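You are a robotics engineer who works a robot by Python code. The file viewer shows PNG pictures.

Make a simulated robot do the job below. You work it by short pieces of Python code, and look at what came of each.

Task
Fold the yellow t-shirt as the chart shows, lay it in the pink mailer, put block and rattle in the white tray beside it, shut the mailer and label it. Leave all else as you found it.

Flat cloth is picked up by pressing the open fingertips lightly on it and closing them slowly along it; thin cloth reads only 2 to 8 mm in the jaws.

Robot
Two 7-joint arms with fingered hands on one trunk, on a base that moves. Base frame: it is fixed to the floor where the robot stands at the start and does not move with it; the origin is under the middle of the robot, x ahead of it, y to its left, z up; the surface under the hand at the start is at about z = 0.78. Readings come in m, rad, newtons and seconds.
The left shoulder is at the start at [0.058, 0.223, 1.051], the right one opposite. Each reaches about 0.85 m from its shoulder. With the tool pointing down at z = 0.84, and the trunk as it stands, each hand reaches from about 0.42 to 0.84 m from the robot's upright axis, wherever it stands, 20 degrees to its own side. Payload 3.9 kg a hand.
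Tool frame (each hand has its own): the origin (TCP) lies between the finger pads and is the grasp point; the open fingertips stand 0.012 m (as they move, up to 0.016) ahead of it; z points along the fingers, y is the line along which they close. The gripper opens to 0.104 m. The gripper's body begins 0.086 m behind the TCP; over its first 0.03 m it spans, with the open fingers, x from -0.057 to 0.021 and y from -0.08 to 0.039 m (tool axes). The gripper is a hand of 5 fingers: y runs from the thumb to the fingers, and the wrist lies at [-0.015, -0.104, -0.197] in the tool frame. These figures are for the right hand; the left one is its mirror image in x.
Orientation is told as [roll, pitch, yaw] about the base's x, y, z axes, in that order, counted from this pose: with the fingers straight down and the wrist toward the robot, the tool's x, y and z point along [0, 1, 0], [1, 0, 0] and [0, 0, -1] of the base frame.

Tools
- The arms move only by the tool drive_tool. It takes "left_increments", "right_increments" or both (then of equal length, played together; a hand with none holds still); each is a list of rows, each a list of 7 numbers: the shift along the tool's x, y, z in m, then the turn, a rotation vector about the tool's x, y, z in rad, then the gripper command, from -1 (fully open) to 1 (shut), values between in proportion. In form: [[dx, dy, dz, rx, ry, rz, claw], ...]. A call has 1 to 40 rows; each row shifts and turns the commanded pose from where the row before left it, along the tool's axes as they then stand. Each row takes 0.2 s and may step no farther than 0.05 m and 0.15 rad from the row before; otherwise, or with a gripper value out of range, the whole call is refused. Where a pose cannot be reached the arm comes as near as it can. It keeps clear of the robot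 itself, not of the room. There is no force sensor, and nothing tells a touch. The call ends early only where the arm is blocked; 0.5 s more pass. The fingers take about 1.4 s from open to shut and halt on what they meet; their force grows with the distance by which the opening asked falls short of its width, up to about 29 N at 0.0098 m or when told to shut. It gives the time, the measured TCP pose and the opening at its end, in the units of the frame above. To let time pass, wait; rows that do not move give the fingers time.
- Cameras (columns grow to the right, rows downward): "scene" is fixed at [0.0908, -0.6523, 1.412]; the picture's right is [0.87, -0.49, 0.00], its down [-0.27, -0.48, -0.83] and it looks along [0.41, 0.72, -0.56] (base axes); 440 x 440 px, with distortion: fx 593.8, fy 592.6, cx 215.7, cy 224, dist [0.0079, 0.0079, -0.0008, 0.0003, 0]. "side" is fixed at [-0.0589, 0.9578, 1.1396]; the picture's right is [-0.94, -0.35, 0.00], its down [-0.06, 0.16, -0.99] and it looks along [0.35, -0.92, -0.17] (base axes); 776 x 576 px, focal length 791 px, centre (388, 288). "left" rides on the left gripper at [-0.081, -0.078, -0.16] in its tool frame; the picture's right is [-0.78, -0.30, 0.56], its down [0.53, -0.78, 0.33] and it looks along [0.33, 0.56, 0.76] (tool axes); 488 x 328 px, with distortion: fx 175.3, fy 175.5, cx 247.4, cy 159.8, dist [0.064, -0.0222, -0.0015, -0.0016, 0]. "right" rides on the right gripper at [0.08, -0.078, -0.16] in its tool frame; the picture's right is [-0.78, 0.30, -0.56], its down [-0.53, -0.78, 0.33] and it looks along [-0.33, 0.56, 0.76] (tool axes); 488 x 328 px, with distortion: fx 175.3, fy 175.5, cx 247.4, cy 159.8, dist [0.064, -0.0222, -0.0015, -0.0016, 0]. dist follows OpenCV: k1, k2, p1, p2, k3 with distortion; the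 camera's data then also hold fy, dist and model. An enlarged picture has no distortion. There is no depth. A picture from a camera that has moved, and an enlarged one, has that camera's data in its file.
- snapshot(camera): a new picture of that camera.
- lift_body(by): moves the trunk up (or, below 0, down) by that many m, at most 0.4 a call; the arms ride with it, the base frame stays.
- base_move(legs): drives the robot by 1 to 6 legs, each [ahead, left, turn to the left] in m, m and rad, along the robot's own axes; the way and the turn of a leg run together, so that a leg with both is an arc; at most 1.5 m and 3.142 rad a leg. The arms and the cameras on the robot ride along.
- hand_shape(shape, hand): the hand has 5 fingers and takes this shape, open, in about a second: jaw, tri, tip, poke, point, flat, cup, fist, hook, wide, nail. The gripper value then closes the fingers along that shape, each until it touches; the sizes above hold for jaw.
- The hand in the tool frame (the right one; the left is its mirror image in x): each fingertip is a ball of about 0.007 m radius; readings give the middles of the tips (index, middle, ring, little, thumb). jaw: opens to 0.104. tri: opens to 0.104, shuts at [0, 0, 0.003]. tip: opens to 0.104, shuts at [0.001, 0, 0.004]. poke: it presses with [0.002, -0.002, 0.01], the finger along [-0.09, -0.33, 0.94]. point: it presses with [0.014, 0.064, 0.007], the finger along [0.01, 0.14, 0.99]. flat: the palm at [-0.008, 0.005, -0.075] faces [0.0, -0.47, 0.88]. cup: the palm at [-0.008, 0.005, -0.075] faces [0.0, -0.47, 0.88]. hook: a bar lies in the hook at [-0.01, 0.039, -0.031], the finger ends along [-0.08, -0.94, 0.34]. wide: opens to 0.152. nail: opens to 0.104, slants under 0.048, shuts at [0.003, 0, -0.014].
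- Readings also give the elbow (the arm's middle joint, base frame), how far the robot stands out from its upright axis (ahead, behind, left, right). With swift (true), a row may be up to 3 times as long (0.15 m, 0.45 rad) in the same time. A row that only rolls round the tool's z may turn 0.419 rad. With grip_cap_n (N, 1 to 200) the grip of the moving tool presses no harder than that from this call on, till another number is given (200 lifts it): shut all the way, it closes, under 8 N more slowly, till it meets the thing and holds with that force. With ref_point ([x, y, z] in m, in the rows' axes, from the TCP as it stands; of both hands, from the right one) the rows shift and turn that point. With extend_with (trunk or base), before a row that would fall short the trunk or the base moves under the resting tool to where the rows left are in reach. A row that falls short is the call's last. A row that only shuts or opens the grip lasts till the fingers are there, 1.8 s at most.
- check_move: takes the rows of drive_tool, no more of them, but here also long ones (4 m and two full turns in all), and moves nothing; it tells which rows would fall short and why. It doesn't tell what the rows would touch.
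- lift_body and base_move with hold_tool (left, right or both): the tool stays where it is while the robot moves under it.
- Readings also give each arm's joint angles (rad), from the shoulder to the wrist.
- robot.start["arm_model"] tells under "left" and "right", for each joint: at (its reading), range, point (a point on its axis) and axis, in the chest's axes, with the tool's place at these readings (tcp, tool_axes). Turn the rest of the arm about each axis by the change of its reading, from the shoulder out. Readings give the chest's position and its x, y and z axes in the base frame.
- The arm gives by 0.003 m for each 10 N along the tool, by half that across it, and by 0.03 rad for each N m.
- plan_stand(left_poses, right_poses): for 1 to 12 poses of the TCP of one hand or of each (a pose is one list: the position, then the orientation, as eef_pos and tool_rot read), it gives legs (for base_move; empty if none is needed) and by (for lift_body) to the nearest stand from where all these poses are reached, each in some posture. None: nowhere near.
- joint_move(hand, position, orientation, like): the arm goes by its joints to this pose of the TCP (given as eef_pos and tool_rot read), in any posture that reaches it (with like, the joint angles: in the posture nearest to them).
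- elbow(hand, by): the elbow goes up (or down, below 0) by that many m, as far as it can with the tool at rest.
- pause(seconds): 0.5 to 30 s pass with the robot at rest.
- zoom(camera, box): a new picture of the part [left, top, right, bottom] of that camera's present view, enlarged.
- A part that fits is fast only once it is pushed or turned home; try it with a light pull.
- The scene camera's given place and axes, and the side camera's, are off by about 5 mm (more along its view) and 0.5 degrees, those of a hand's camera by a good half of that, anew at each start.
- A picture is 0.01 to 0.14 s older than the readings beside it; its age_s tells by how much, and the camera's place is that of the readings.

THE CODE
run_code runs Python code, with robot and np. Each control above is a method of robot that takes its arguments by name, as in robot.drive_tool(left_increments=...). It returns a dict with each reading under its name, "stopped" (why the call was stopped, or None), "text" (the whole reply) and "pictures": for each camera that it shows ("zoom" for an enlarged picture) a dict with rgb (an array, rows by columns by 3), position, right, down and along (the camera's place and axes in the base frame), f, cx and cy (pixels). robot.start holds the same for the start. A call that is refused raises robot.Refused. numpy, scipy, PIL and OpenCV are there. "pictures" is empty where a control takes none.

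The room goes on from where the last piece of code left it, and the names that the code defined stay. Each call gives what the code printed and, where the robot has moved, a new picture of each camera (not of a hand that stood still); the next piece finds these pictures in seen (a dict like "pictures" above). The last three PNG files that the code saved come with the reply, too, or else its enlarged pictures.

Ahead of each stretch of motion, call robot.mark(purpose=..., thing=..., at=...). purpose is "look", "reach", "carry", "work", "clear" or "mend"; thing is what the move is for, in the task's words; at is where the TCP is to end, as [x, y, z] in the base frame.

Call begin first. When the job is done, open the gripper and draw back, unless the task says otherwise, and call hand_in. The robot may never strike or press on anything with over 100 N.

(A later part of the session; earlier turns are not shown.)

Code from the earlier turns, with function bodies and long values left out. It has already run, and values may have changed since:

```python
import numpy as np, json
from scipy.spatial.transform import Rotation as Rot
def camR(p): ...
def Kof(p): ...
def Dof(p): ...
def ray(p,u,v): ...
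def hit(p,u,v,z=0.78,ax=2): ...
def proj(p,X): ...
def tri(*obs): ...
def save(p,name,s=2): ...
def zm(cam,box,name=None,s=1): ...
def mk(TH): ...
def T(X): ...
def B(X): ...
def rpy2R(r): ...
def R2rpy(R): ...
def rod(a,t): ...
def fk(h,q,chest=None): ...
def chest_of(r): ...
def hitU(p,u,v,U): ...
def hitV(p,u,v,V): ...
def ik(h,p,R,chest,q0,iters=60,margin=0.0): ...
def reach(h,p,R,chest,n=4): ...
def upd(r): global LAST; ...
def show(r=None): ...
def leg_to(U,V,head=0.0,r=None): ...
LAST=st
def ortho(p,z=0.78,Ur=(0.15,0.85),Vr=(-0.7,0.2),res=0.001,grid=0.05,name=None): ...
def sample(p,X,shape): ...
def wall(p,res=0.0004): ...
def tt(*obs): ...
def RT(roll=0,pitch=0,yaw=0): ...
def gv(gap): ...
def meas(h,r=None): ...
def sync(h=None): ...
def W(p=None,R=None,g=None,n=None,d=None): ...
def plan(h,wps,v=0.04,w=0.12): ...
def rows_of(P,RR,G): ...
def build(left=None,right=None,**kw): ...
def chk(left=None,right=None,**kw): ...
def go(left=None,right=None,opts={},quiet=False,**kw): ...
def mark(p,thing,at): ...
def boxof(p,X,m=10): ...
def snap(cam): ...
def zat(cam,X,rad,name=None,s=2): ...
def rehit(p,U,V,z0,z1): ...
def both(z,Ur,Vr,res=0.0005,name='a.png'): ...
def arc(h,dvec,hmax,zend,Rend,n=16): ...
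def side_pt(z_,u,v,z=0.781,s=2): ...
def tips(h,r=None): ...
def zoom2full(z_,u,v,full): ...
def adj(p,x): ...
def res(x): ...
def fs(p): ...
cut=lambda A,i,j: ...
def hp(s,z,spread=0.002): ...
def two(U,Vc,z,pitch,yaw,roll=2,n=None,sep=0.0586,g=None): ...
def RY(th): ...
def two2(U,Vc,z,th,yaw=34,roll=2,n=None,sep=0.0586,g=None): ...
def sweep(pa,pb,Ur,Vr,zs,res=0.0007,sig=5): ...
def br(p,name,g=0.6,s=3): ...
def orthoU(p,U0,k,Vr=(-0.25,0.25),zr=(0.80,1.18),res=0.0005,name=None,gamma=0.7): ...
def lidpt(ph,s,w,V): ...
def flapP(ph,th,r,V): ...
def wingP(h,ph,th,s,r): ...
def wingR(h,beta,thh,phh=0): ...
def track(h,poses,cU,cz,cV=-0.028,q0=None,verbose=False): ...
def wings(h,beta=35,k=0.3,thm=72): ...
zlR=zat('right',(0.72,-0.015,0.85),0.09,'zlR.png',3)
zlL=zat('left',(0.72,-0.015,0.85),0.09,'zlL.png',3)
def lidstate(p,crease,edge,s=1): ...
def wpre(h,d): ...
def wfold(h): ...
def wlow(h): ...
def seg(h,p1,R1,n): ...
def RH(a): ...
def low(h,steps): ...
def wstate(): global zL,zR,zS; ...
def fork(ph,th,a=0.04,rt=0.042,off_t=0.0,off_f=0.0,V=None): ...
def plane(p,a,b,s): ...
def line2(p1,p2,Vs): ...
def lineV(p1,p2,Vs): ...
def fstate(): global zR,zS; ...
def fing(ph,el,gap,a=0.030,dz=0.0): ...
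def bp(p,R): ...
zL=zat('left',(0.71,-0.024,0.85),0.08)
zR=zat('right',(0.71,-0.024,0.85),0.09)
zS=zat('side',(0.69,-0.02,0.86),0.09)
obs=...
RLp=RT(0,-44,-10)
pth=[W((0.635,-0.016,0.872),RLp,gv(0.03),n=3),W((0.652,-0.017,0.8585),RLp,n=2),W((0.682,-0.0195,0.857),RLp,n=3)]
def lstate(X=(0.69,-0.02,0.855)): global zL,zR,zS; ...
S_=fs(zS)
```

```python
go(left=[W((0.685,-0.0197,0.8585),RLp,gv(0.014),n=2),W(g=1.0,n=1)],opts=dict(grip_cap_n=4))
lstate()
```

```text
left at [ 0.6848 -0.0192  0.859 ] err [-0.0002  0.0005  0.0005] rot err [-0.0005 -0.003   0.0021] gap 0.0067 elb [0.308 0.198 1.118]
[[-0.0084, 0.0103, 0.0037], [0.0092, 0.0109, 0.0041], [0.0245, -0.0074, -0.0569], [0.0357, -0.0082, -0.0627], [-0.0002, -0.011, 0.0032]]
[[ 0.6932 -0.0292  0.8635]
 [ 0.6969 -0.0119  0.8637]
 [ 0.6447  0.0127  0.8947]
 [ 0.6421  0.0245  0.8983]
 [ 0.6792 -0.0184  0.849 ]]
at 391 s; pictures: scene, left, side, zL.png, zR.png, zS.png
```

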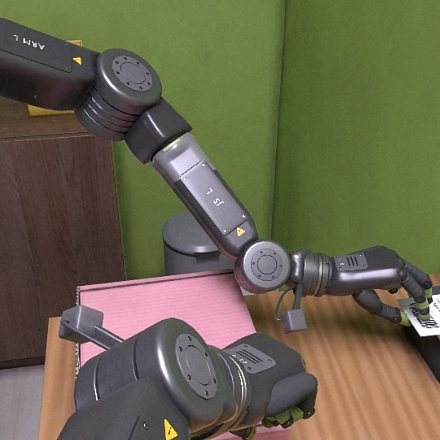

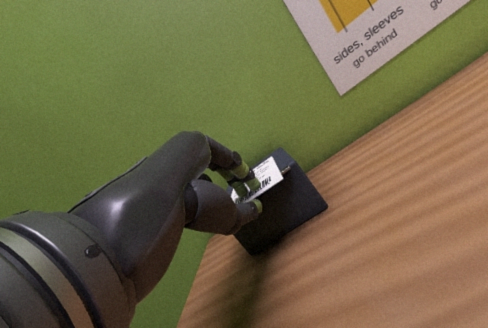

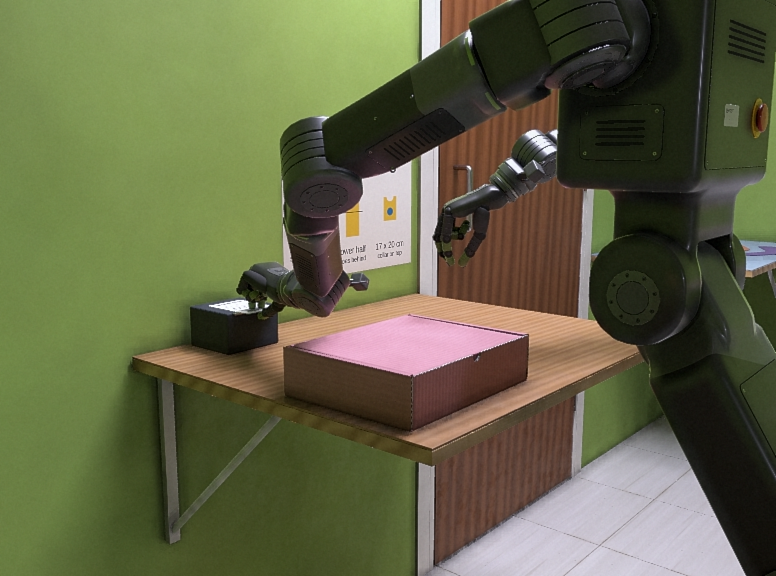

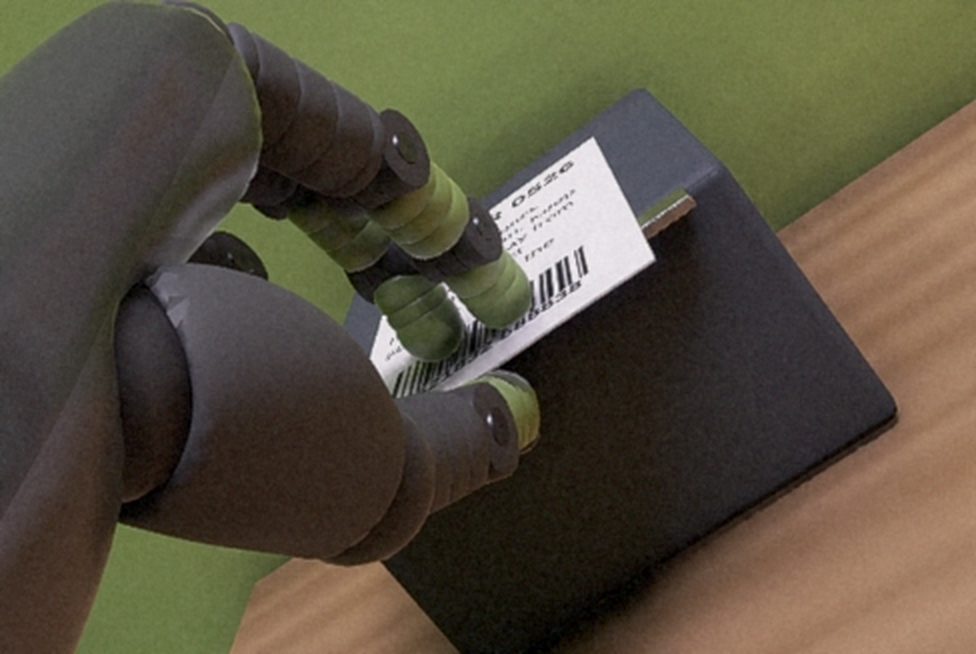

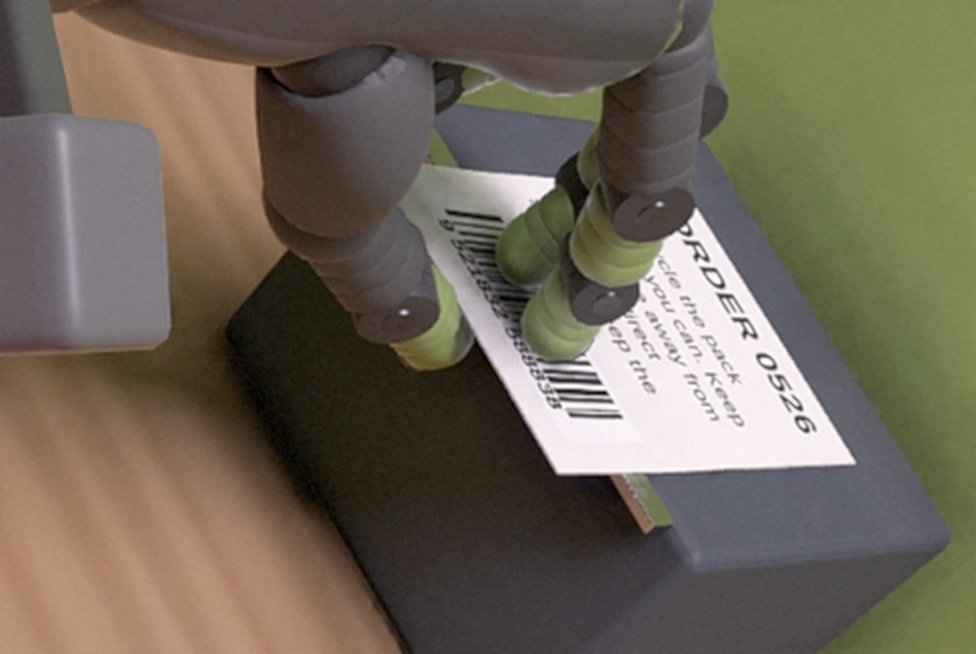

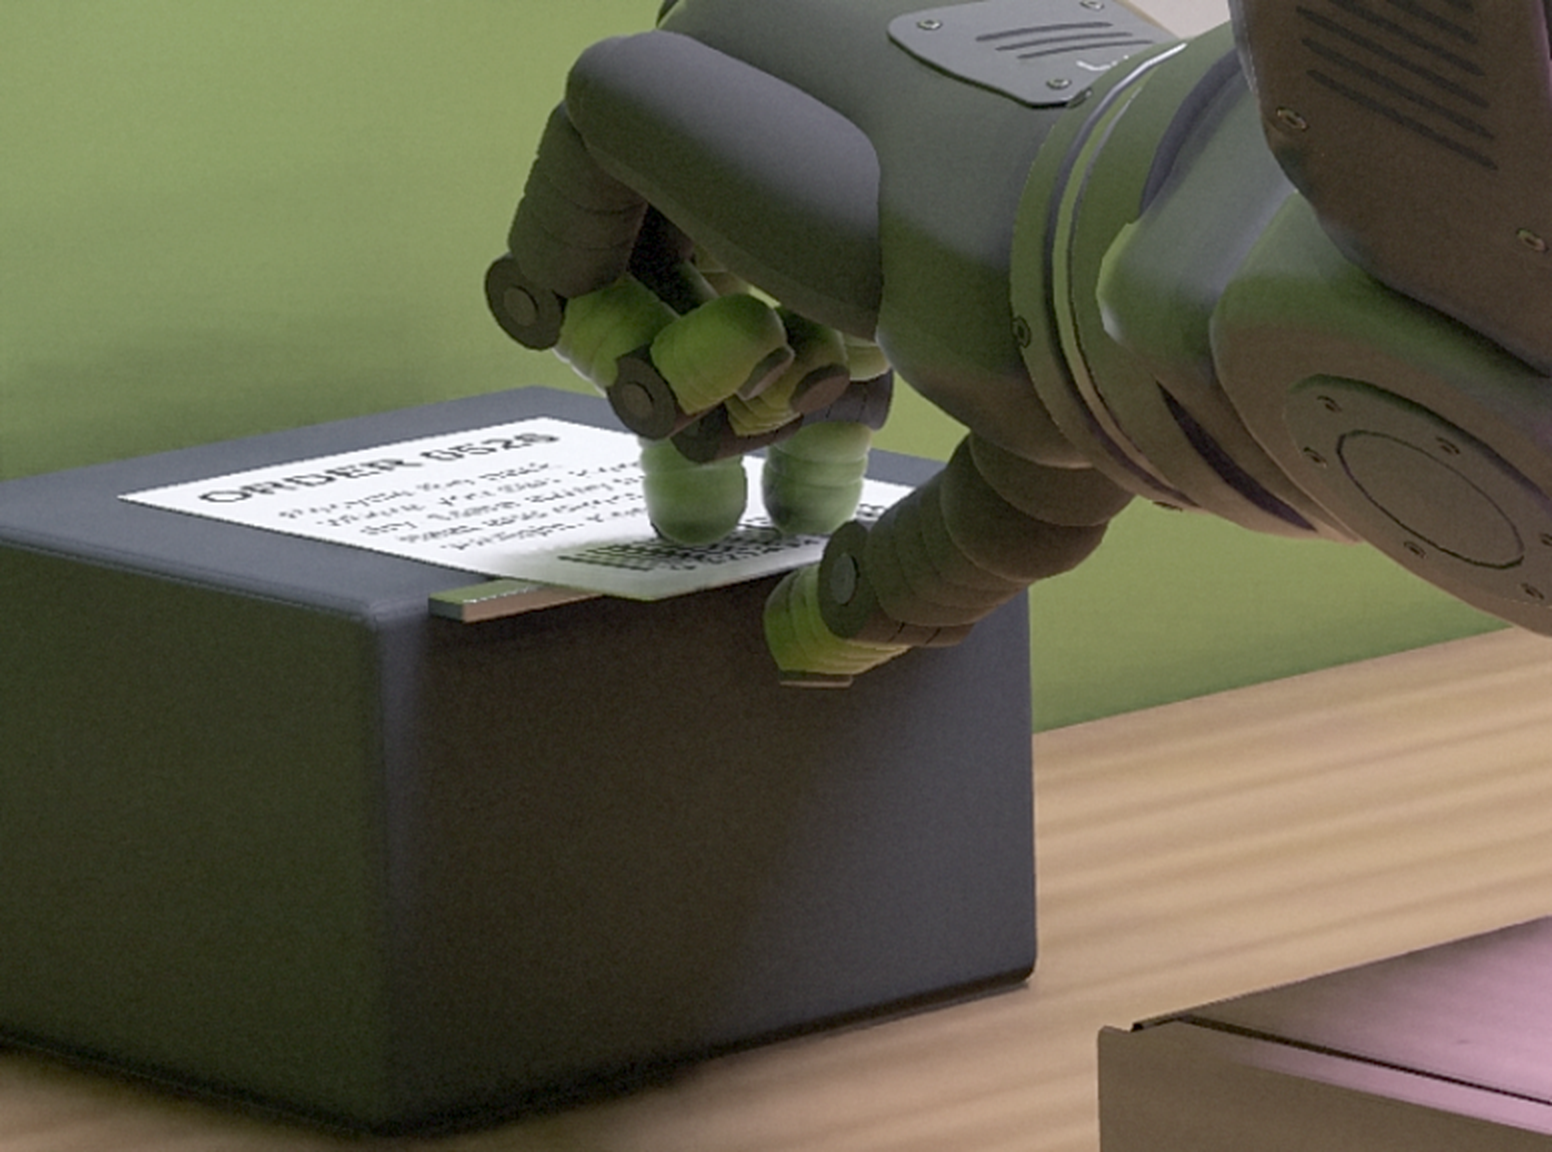

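```python
mark('carry','label',(0.30,-0.022,0.885))
go(left=[W((0.6865,-0.0197,0.862),RT(0,-45,-10),n=2),W((0.688,-0.0197,0.867),RT(0,-47,-10),n=2),W(n=1)],opts=dict(grip_cap_n=9))
lstate()
```

```text
left at [ 0.6884 -0.0192  0.8668] err [ 0.0004  0.0005 -0.0002] rot err [-0.0013  0.0005  0.0006] gap 0.0041 elb [0.3072 0.1977 1.115 ]
[[-0.0095, 0.0075, 0.004], [0.0091, 0.0063, 0.0018], [0.0244, -0.0053, -0.0647], [0.0368, -0.0049, -0.0699], [0.0002, -0.0059, 0.0025]]
[[ 0.6947 -0.03    0.8696]
 [ 0.6955 -0.0112  0.8702]
 [ 0.6425  0.0137  0.907 ]
 [ 0.6412  0.0265  0.9109]
 [ 0.6863 -0.0187  0.8608]]
at 393 s; pictures: scene, left, side, zL.png, zR.png, zS.png
```

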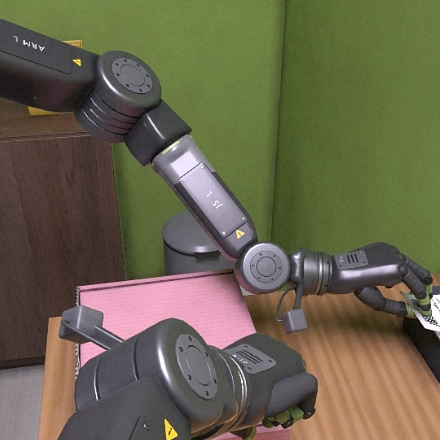

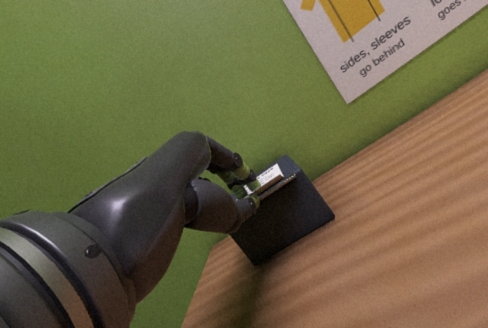

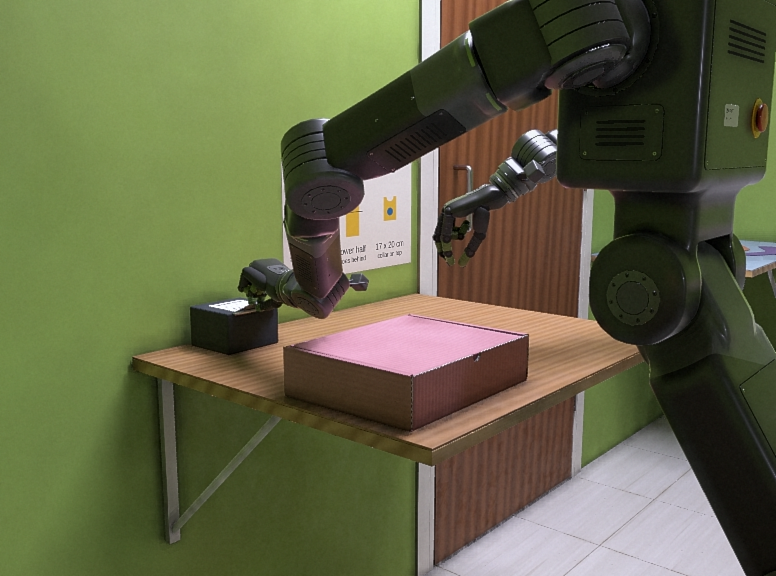

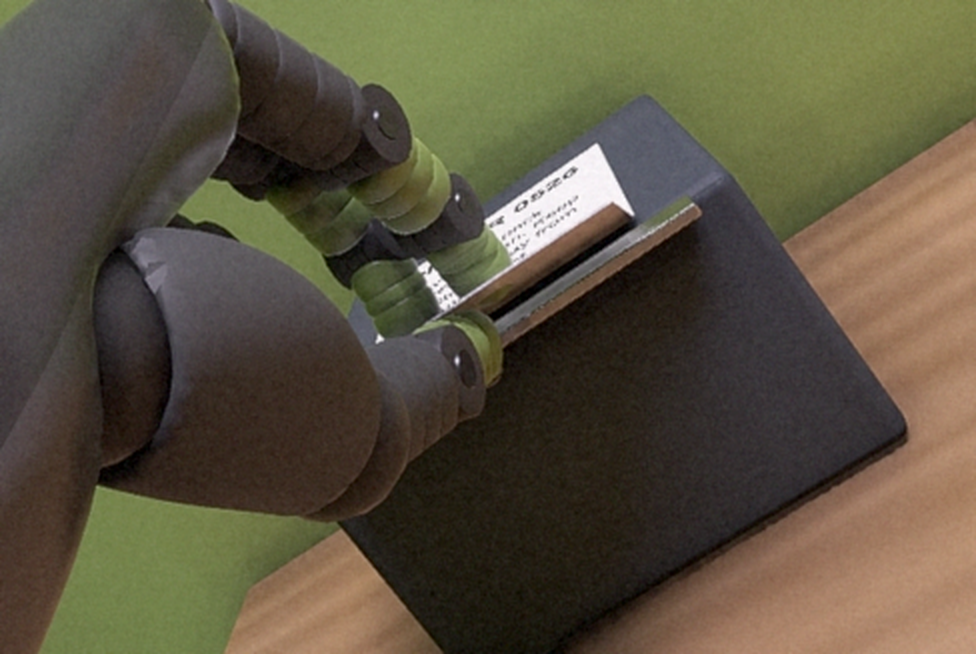

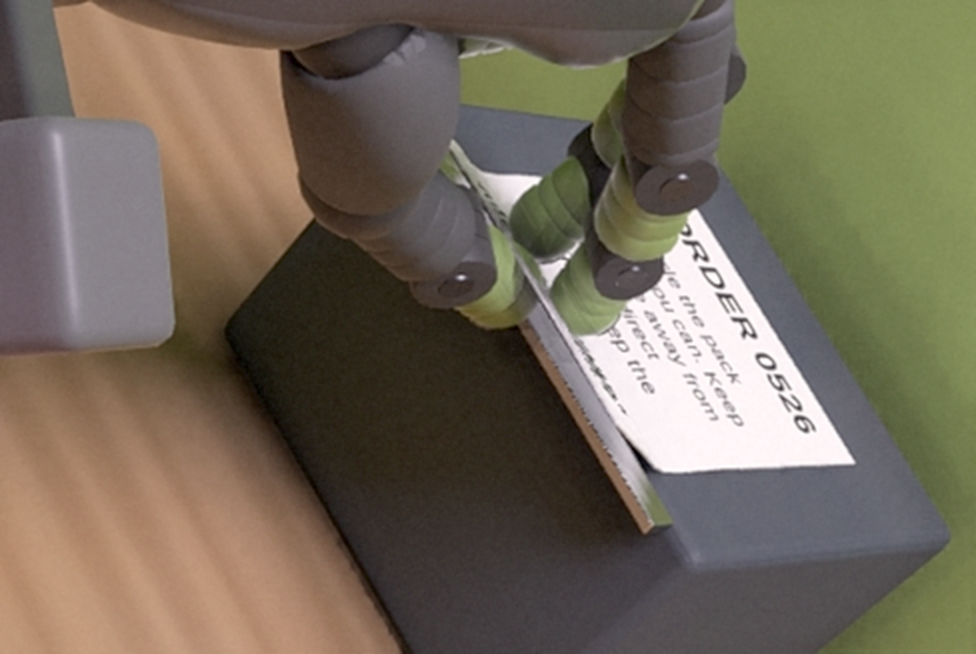

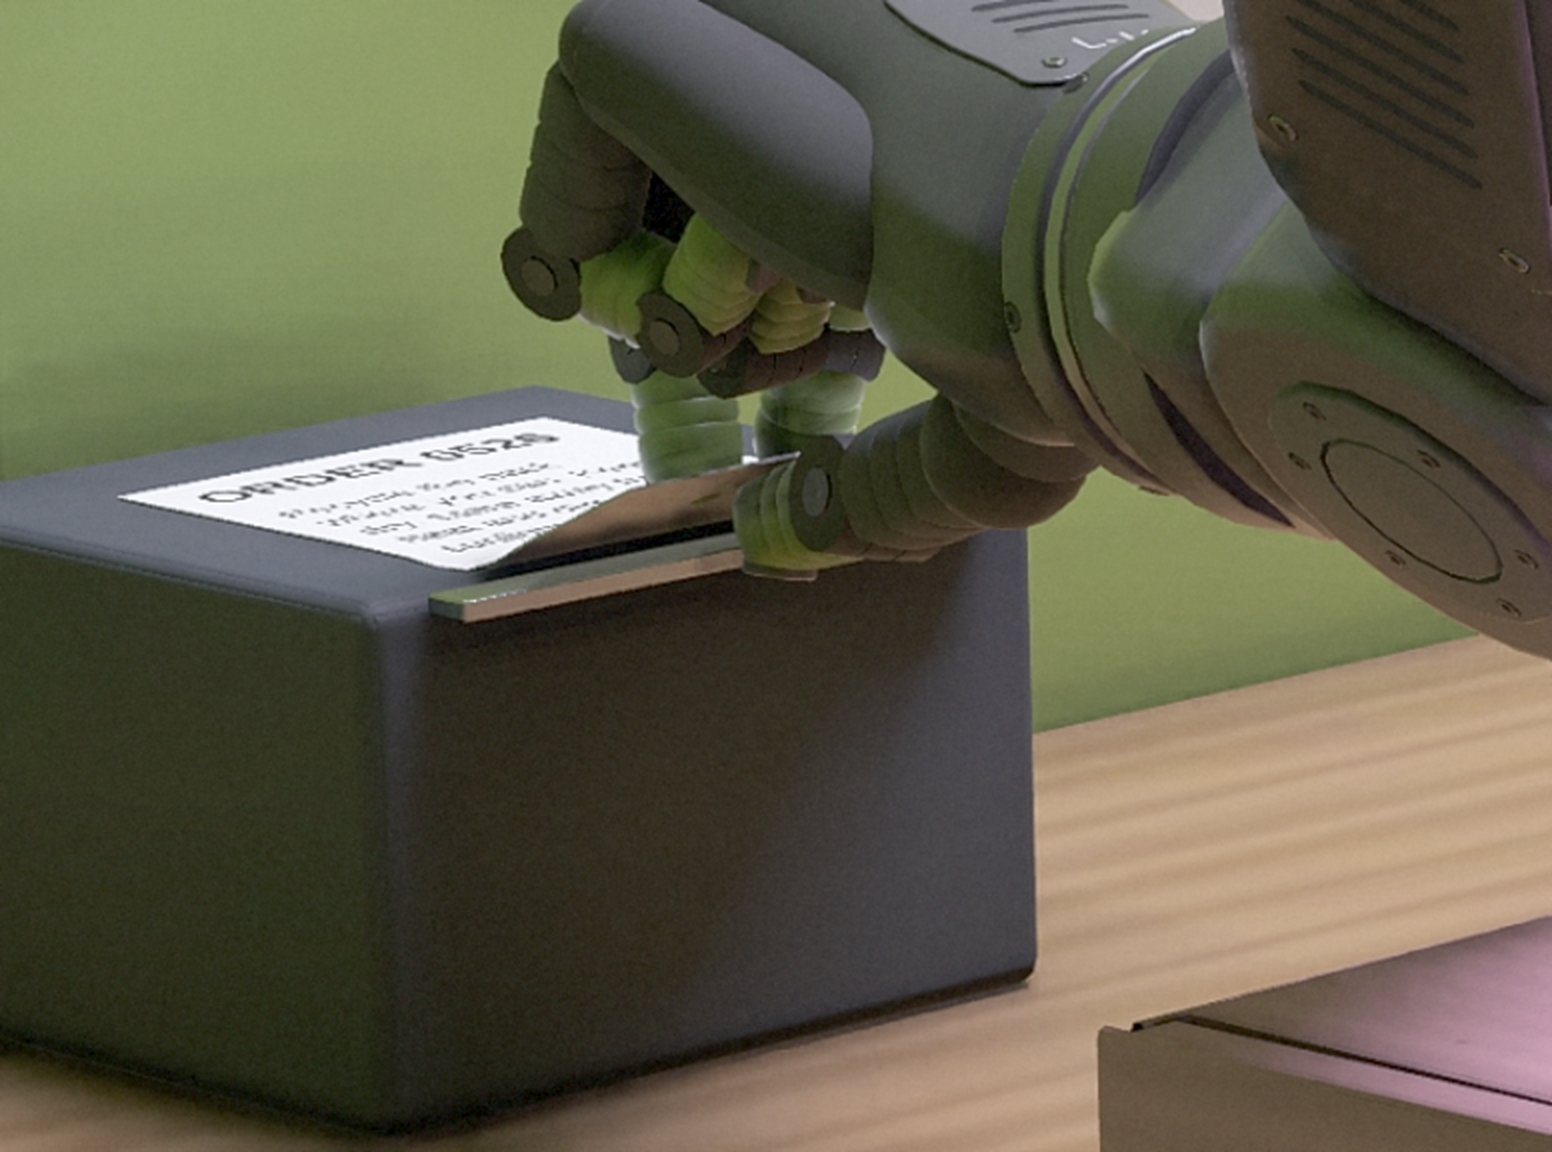

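```python
pth=[W((0.696,-0.0198,0.882),RT(0,-46,-9),n=2),W((0.712,-0.02,0.912),RT(0,-45,-8),n=3),W((0.727,-0.02,0.938),RT(0,-45,-8),n=3),W((0.727,-0.02,0.962),RT(0,-47,-8),n=3)]
chk(left=pth)
go(left=pth)
def lstate(X=(0.69,-0.02,0.855),r=0.09):
    global zL,zR,zS
    print(np.round(LAST['left_fingertips'],4).tolist());print(tips('left'))
    zL=zat('left',X,r);br(zL,'zL.png',0.8,2)
    zR=zat('right',X,r);br(zR,'zR.png',0.7,2)
    zS=zat('side',X,r);br(zS,'zS.png',0.65,2)
lstate((0.745,-0.02,0.91))
```

```text
left_increments 11 max 0.0119 0.012
every row is in reach
left fingertips at the last pose, as now bent (base frame): [[0.68, -0.277, 0.964], [0.687, -0.26, 0.964], [0.644, -0.219, 1.002], [0.647, -0.207, 1.005], [0.675, -0.264, 0.956]]
left at [ 0.7279 -0.02    0.9612] err [ 0.0009 -0.     -0.0008] rot err [0.0018 0.0031 0.0017] gap 0.0037 elb [0.3249 0.2105 1.168 ]
[[-0.0076, 0.0065, 0.0022], [0.0095, 0.007, 0.0031], [0.0251, -0.0039, -0.0655], [0.0368, -0.0049, -0.0699], [0.0004, -0.005, 0.0021]]
[[ 0.7329 -0.0284  0.9644]
 [ 0.7362 -0.0116  0.9642]
 [ 0.6814  0.0117  1.0032]
 [ 0.6792  0.0238  1.0055]
 [ 0.7261 -0.0193  0.9561]]
at 395 s; pictures: scene, left, side, zL.png, zR.png, zS.png
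```

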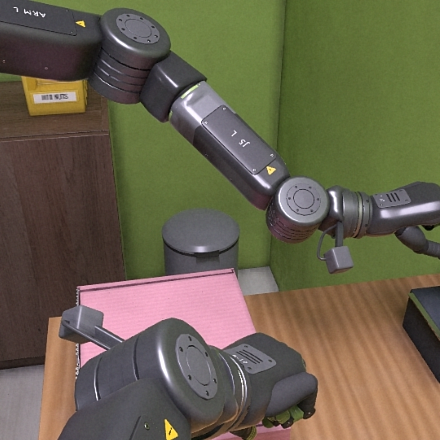

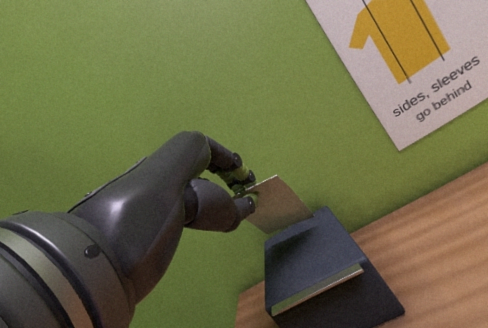

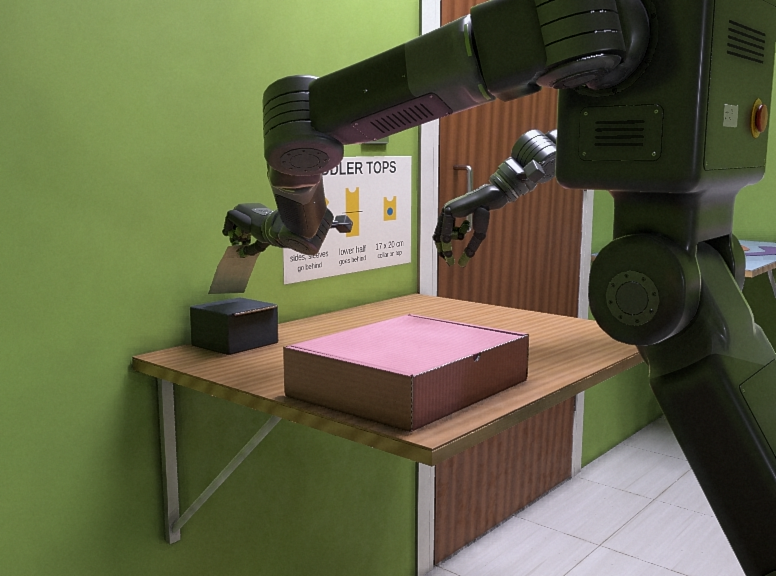

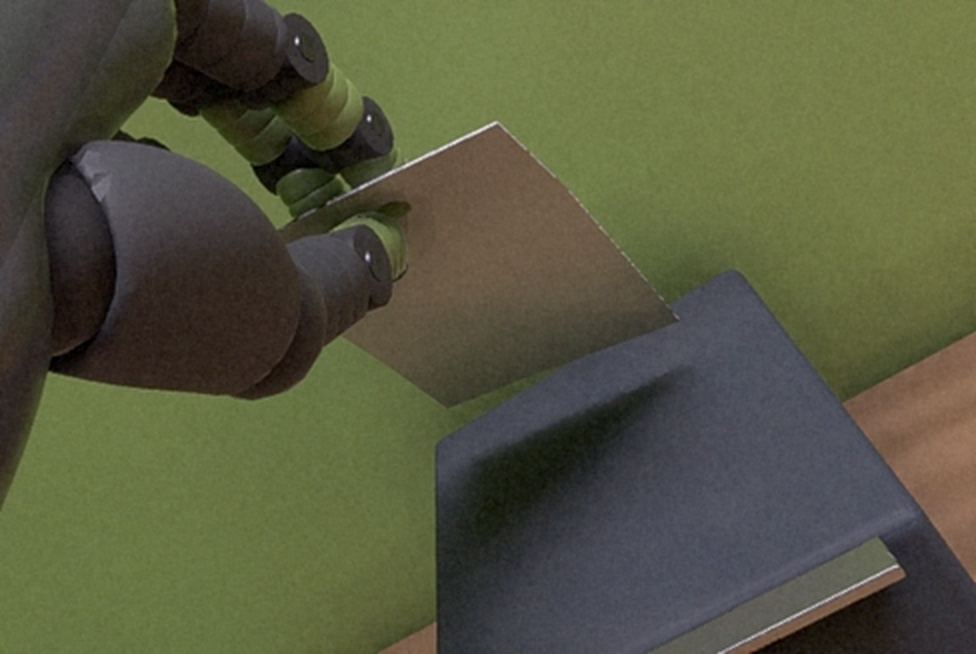

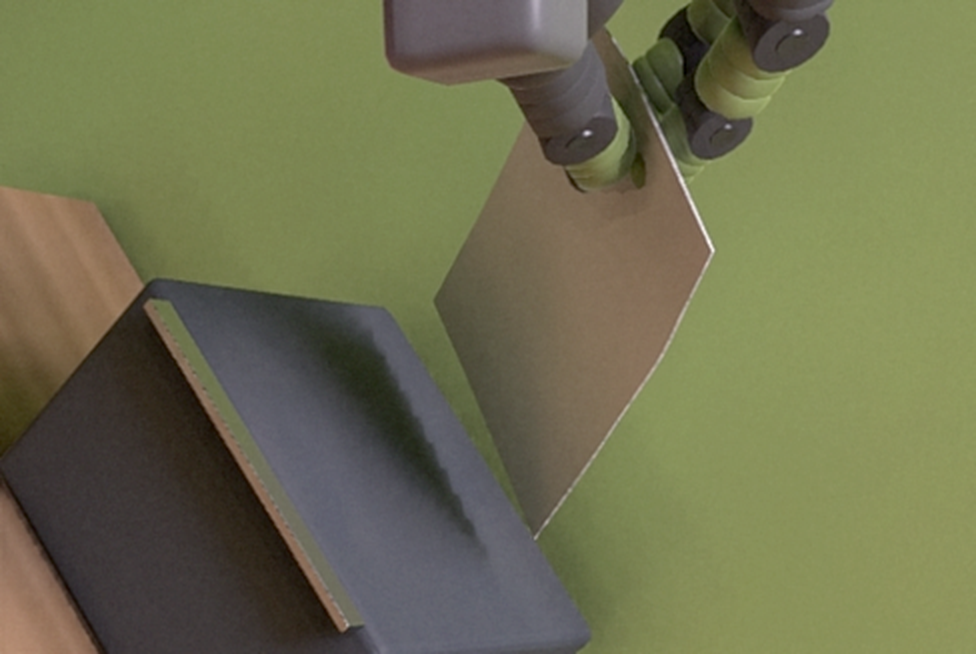

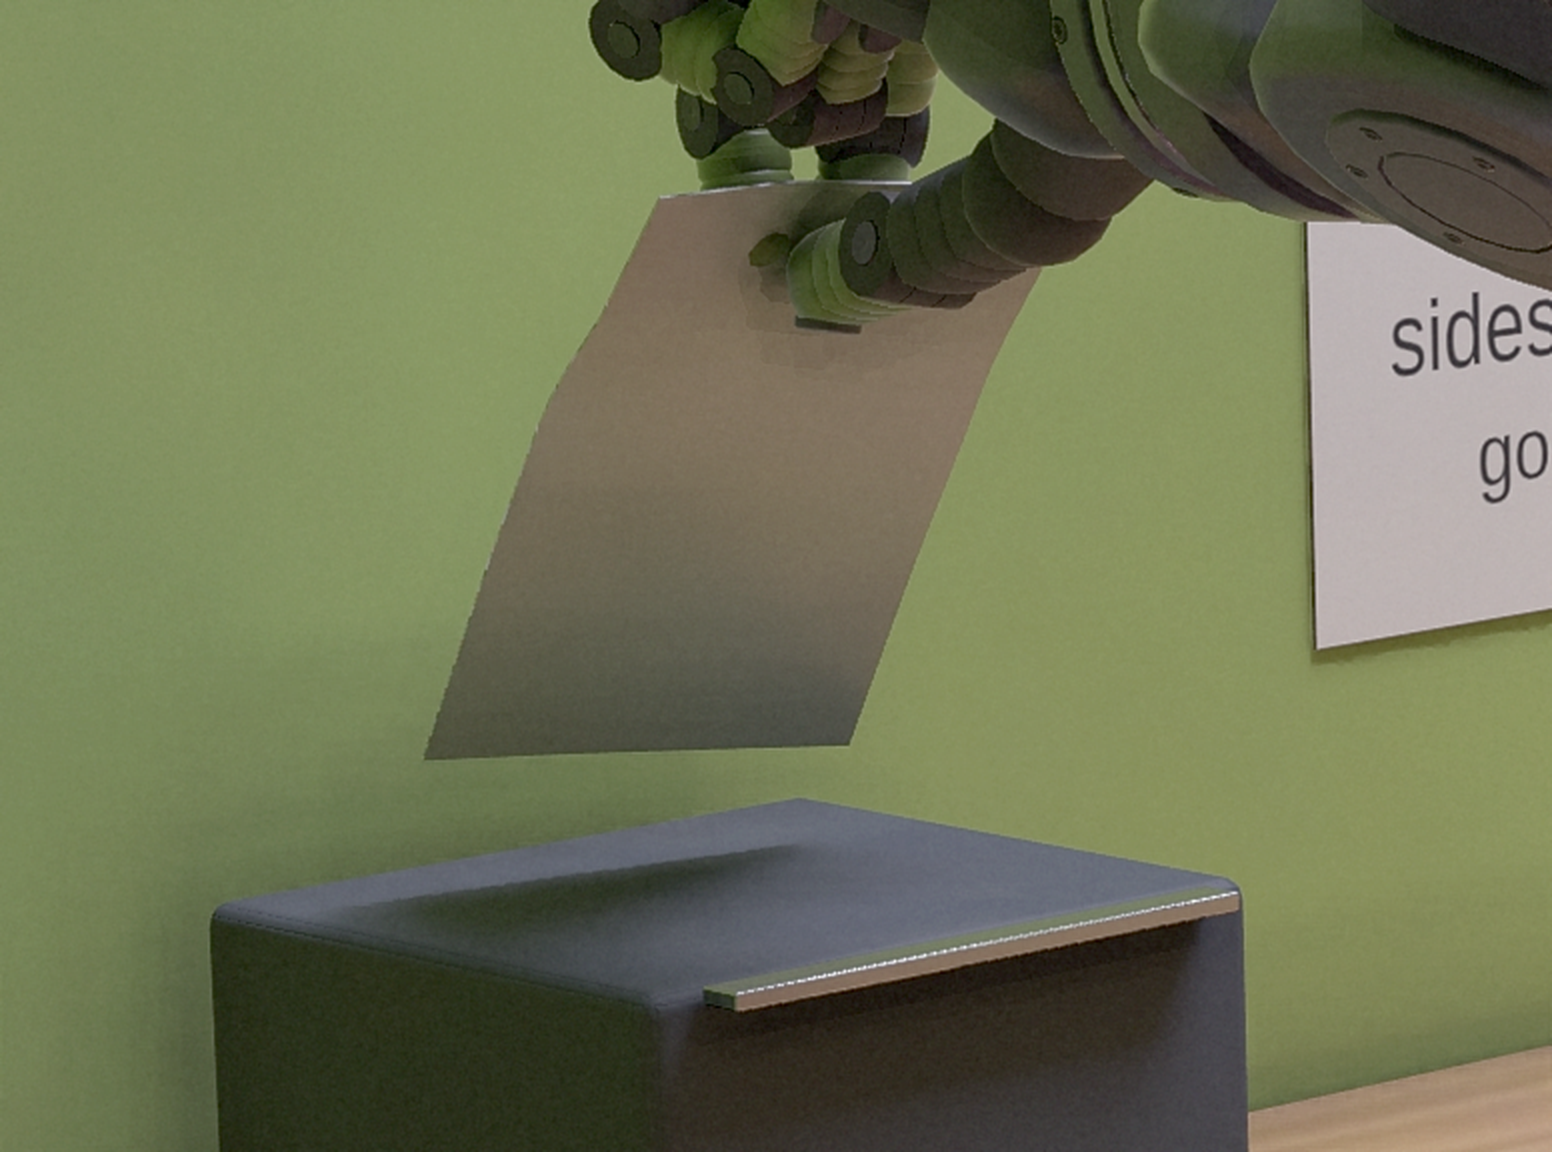

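```python
S_=fs(zS)
FL=tt((zR,435/2,300/2),(S_,425/2,760/2));FR=tt((zR,536/2,538/2),(S_,849/2,744/2));NL=tt((zR,607/2,30/2),(S_,659/2,199/2))
print('FL',FL,tt((zL,447/2,407/2),(S_,425/2,760/2)),tt((zL,447/2,407/2),(zR,435/2,300/2)));print('FR',FR,tt((zL,680/2,318/2),(zR,536/2,538/2)));print('NL',NL);print('NR',tt((zR,714/2,251/2),(zL,497/2,122/2)))
print('kink',tt((zR,660/2,362/2),(S_,990/2,368/2)))
bias=np.array([0.0,0.002,0.0025]);P,R=meas('left')
LBt=[R.T@(x[0]-bias-P) for x in (FL,FR,NL)];print(np.round(LBt,4))
pr=snap('right');ps=snap('scene')
print('box',T(hit(pr,215,170,0.854)),T(hit(pr,148,38,0.854)),T(hit(ps,78,287,0.854)),T(hit(ps,234,269,0.854)))
```

```text
FL (array([0.786 , 0.0172, 0.882 ]), [0.0023, 0.0023]) (array([0.7833, 0.0176, 0.8791]), [0.0013, 0.0013]) (array([0.7532, 0.0033, 0.8965]), [0.0023, 0.0023])
FR (array([ 0.7758, -0.0579,  0.8751]), [0.0022, 0.0022]) (array([ 0.7637, -0.0599,  0.8799]), [0.0031, 0.0031])
NL (array([0.7341, 0.0082, 0.9718]), [0.0012, 0.0012])
NR (array([ 0.7148, -0.0562,  0.9678]), [0.0036, 0.0036])
kink (array([ 0.7386, -0.0583,  0.9393]), [0.0022, 0.0022])
[[ 0.0428 -0.0235  0.0944]
 [-0.033  -0.0283  0.0992]
 [ 0.0269  0.0076 -0.0037]]
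box [ 0.4605 -0.1662  0.854 ] [0.4604 0.1328 0.854 ] [0.2217 0.1079 0.854 ] [0.4538 0.111  0.854 ]
at 395 s; pictures: none, as the robot has not moved
```

```python
P0,R0_=meas('left')
w_now=FL[0]-FR[0];w_now/=np.linalg.norm(w_now);w_des=np.array([-0.017,1,0]);w_des/=np.linalg.norm(w_des)
ax=np.cross(w_now,w_des);Rc=Rot.from_rotvec(ax/np.linalg.norm(ax)*np.arcsin(np.linalg.norm(ax))).as_matrix()
def Rlay(d): return Rot.from_rotvec(-w_des*np.radians(d)).as_matrix()@Rc@R0_
far_t=(LBt[0]+LBt[1])/2
print(np.degrees(R2rpy(Rlay(12))),Rlay(12)@far_t)
leg=leg_to(-0.105,-0.085);print(leg)
r=upd(robot.base_move(legs=[leg]));sync();print(r['stopped']);show()
```

```text
[ -9.6781 -58.9103   7.9943] [ 0.0699 -0.0017 -0.0719]
[-0.119024135889616, 0.020077357362830832, -0.01357519189487727]
None
left T [ 0.6079 -0.0072  0.9601] rot [ 0.002 -0.815 -0.494] gap 0.0033 elb [0.2065 0.2263 1.167 ] q [1.293, 0.326, -1.915, 1.121, -0.459, -0.777, 2.189]
right T [ 0.2854 -0.2109  0.9495] rot [ 0.    -0.176  0.346] gap 0.0048 elb [ 0.0743 -0.5812  1.198 ] q [1.232, 1.051, -1.689, 2.238, 0.55, -0.717, 0.892]
base T [-0.1066 -0.0869] 0.20484340652584654 chest [-0.1327 -0.0851  1.2603] trunk [-0.374, 0.017] t 397.2
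at 397 s; pictures: scene, right, left, side
```

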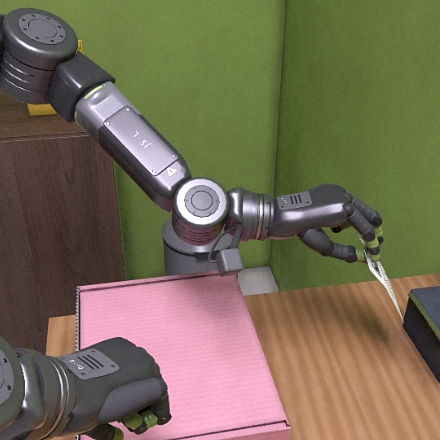

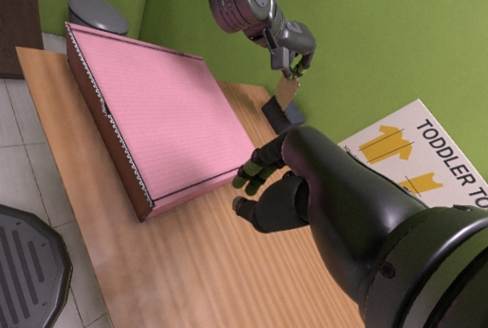

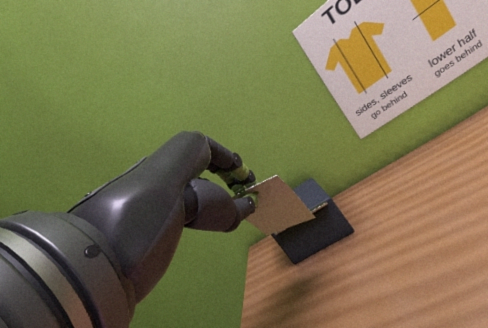

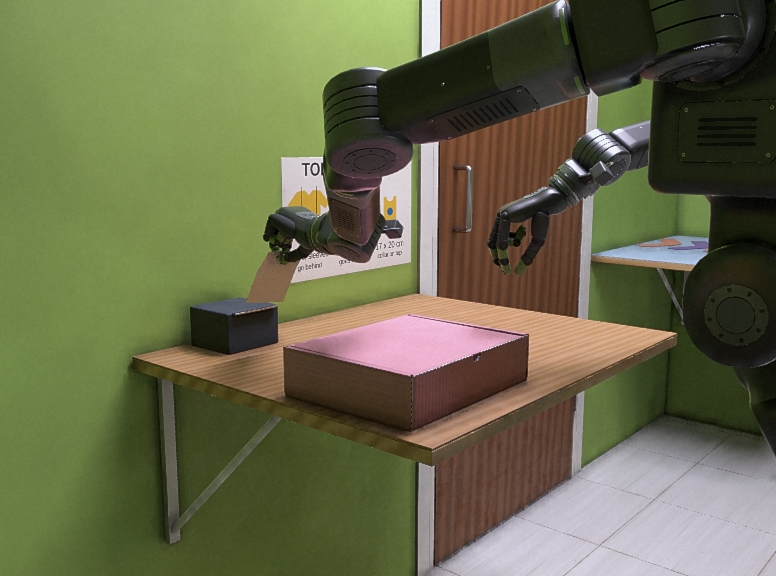

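```python
pth=[W((0.52,-0.011,0.96),Rlay(7)),W((0.37,-0.017,0.955),Rlay(12)),W((0.331,-0.0175,0.940),Rlay(12),n=3)]
lay=[W((0.331,-0.0175,0.928),Rlay(12),n=2),W((0.317,-0.0177,0.912),Rlay(12),n=2),W((0.309,-0.0178,0.897),Rlay(11),n=2),W((0.305,-0.018,0.883),Rlay(10),n=2)]
chk(left=pth+lay+[W((0.25,-0.01,0.90),Rlay(8))])
go(left=pth)
lstate((0.36,-0.02,0.89),0.10)
```

```text
left_increments 20 max 0.0437 0.074
every row is in reach
left fingertips at the last pose, as now bent (base frame): [[0.234, -0.103, 0.904], [0.24, -0.087, 0.904], [0.188, -0.049, 0.932], [0.187, -0.036, 0.933], [0.229, -0.094, 0.895]]
left at [ 0.3295 -0.0176  0.9403] err [-0.0015 -0.0001  0.0003] rot err [-0.0036 -0.0003  0.001 ] gap 0.0026 elb [0.129  0.2792 1.067 ]
[[-0.0078, 0.0051, 0.0028], [0.0095, 0.007, 0.0031], [0.0251, -0.0039, -0.0655], [0.0368, -0.0049, -0.0699], [0.0007, -0.0063, 0.0025]]
[[ 0.3345 -0.0251  0.9439]
 [ 0.3358 -0.0078  0.9439]
 [ 0.2714  0.0104  0.968 ]
 [ 0.2671  0.0222  0.9683]
 [ 0.3285 -0.0175  0.9336]]
at 400 s; pictures: scene, left, side, zL.png, zR.png, zS.png
```

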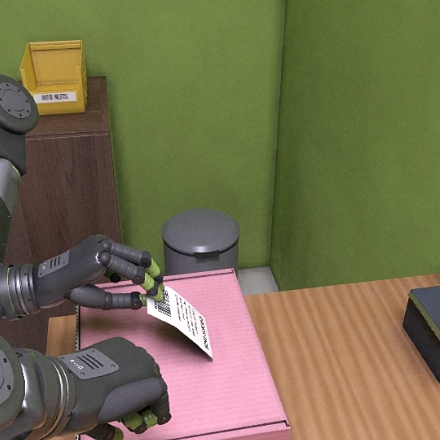

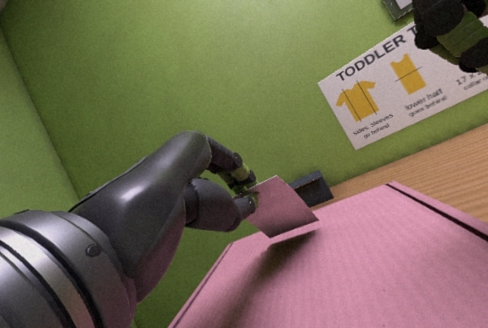

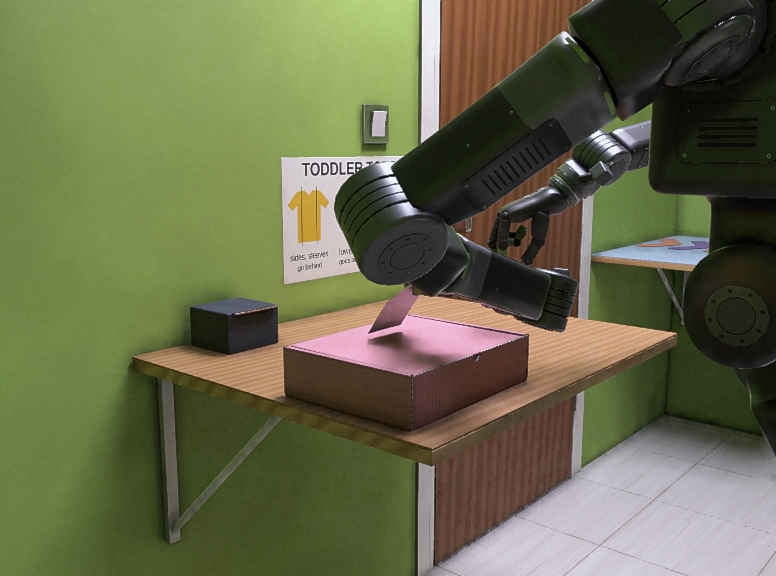

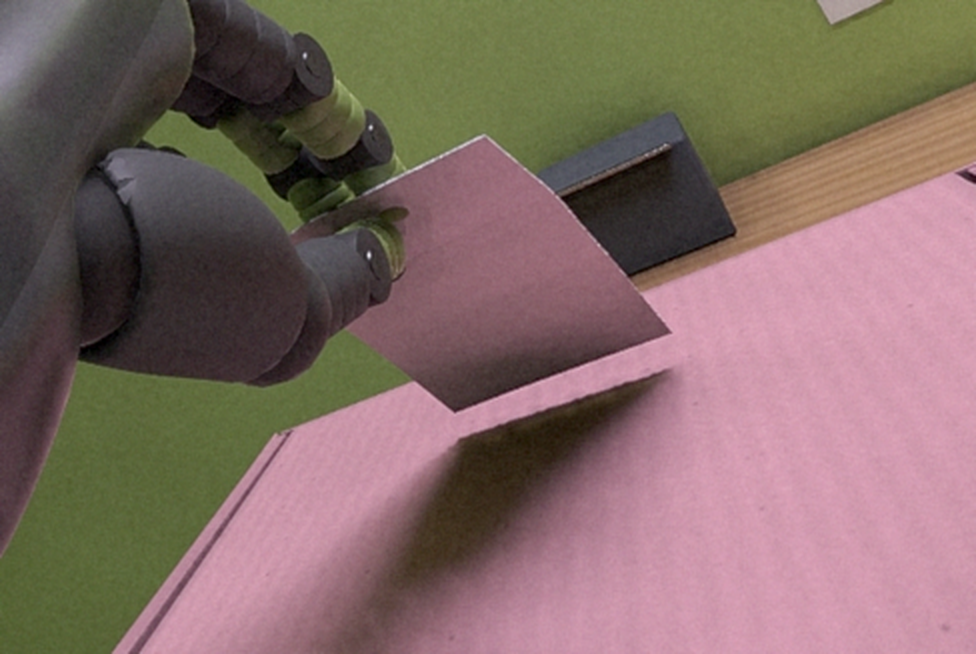

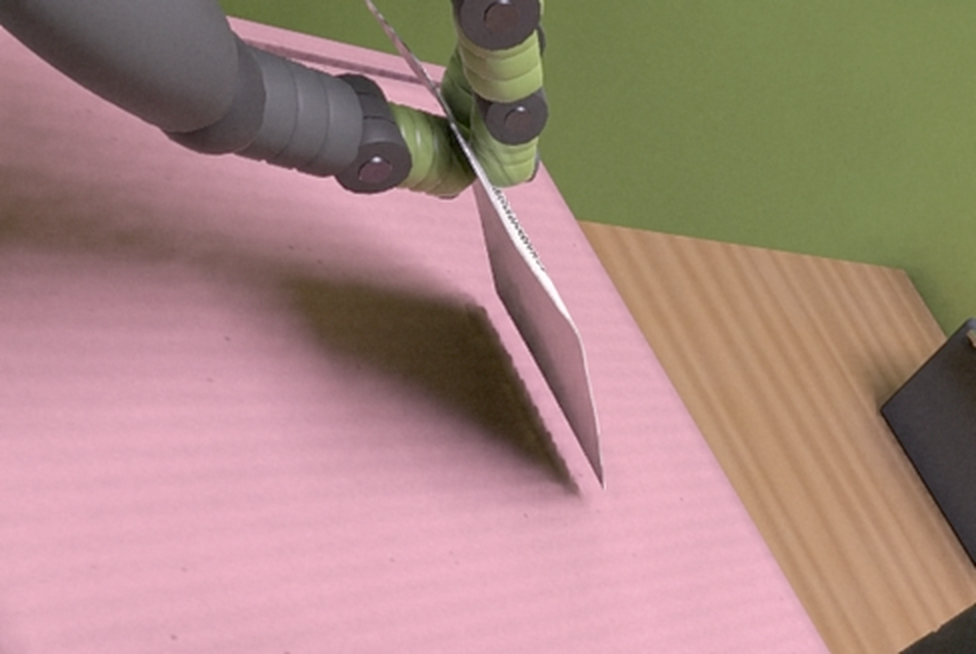

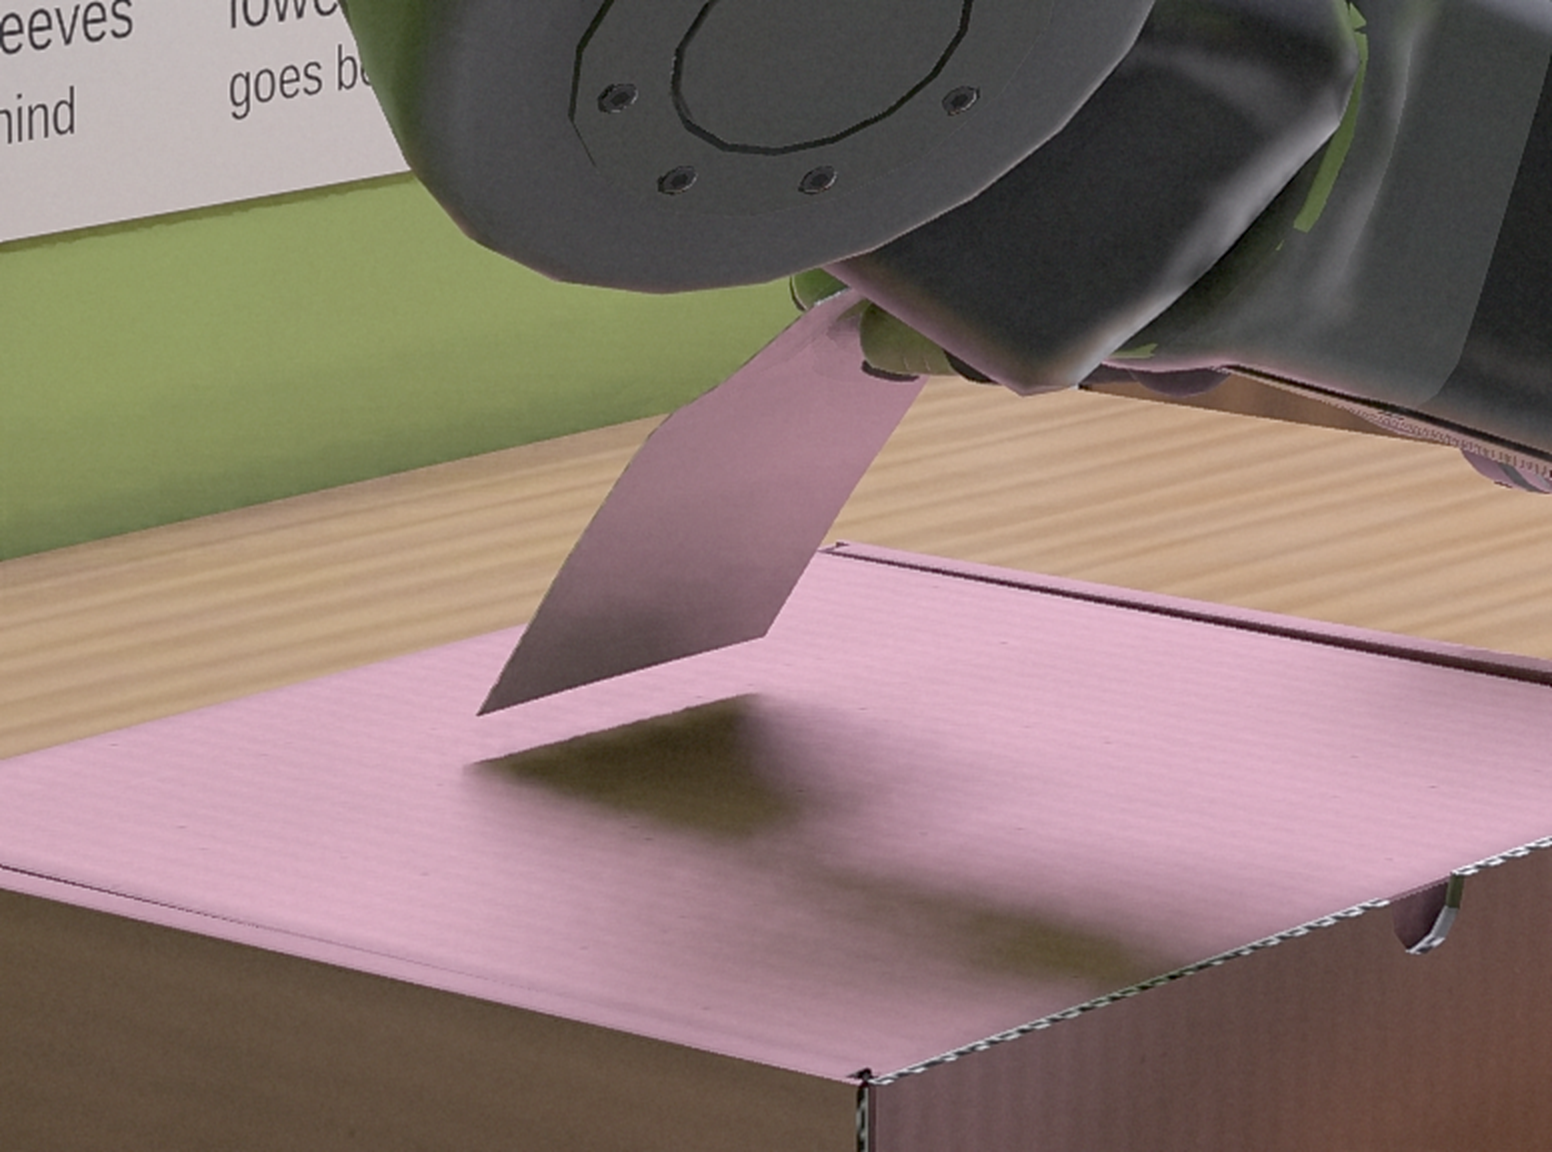

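```python
S_=fs(zS)
FL=tt((zR,497/2,292/2),(S_,478/2,715/2));FR=tt((zR,604/2,488/2),(S_,765/2,637/2));print(FL,FR)
print('shadow',T(hit(zR,483/2,305/2,0.856)),T(hit(zR,582/2,495/2,0.856)))
Rq=RT(0,-6,65)
rp=[W((0.34,-0.15,0.945),RT(0,-8,55),gv(0.004),n=4),W((0.386,-0.045,0.915),Rq,gv(0.004),n=5)]
chk(left=lay,right=rp+[W((0.386,-0.02,0.864),Rq)])
```

```text
(array([0.3958, 0.0171, 0.8656]), [0.0005, 0.0005]) (array([ 0.3942, -0.0589,  0.8668]), [0.0009, 0.0009])
shadow [0.398  0.0211 0.856 ] [ 0.3967 -0.053   0.856 ]
left_increments 11 max 0.0117 0.009
right_increments 11 max 0.0326 0.068
every row is in reach
left fingertips at the last pose, as now bent (base frame): [[0.282, -0.129, 0.887], [0.289, -0.114, 0.887], [0.236, -0.075, 0.913], [0.235, -0.062, 0.914], [0.278, -0.119, 0.877]]
right fingertips at the last pose, as now bent (base frame): [[0.357, -0.136, 0.861], [0.37, -0.148, 0.862], [0.365, -0.176, 0.918], [0.372, -0.185, 0.925], [0.349, -0.157, 0.86]]
at 400 s; pictures: scene, side
```

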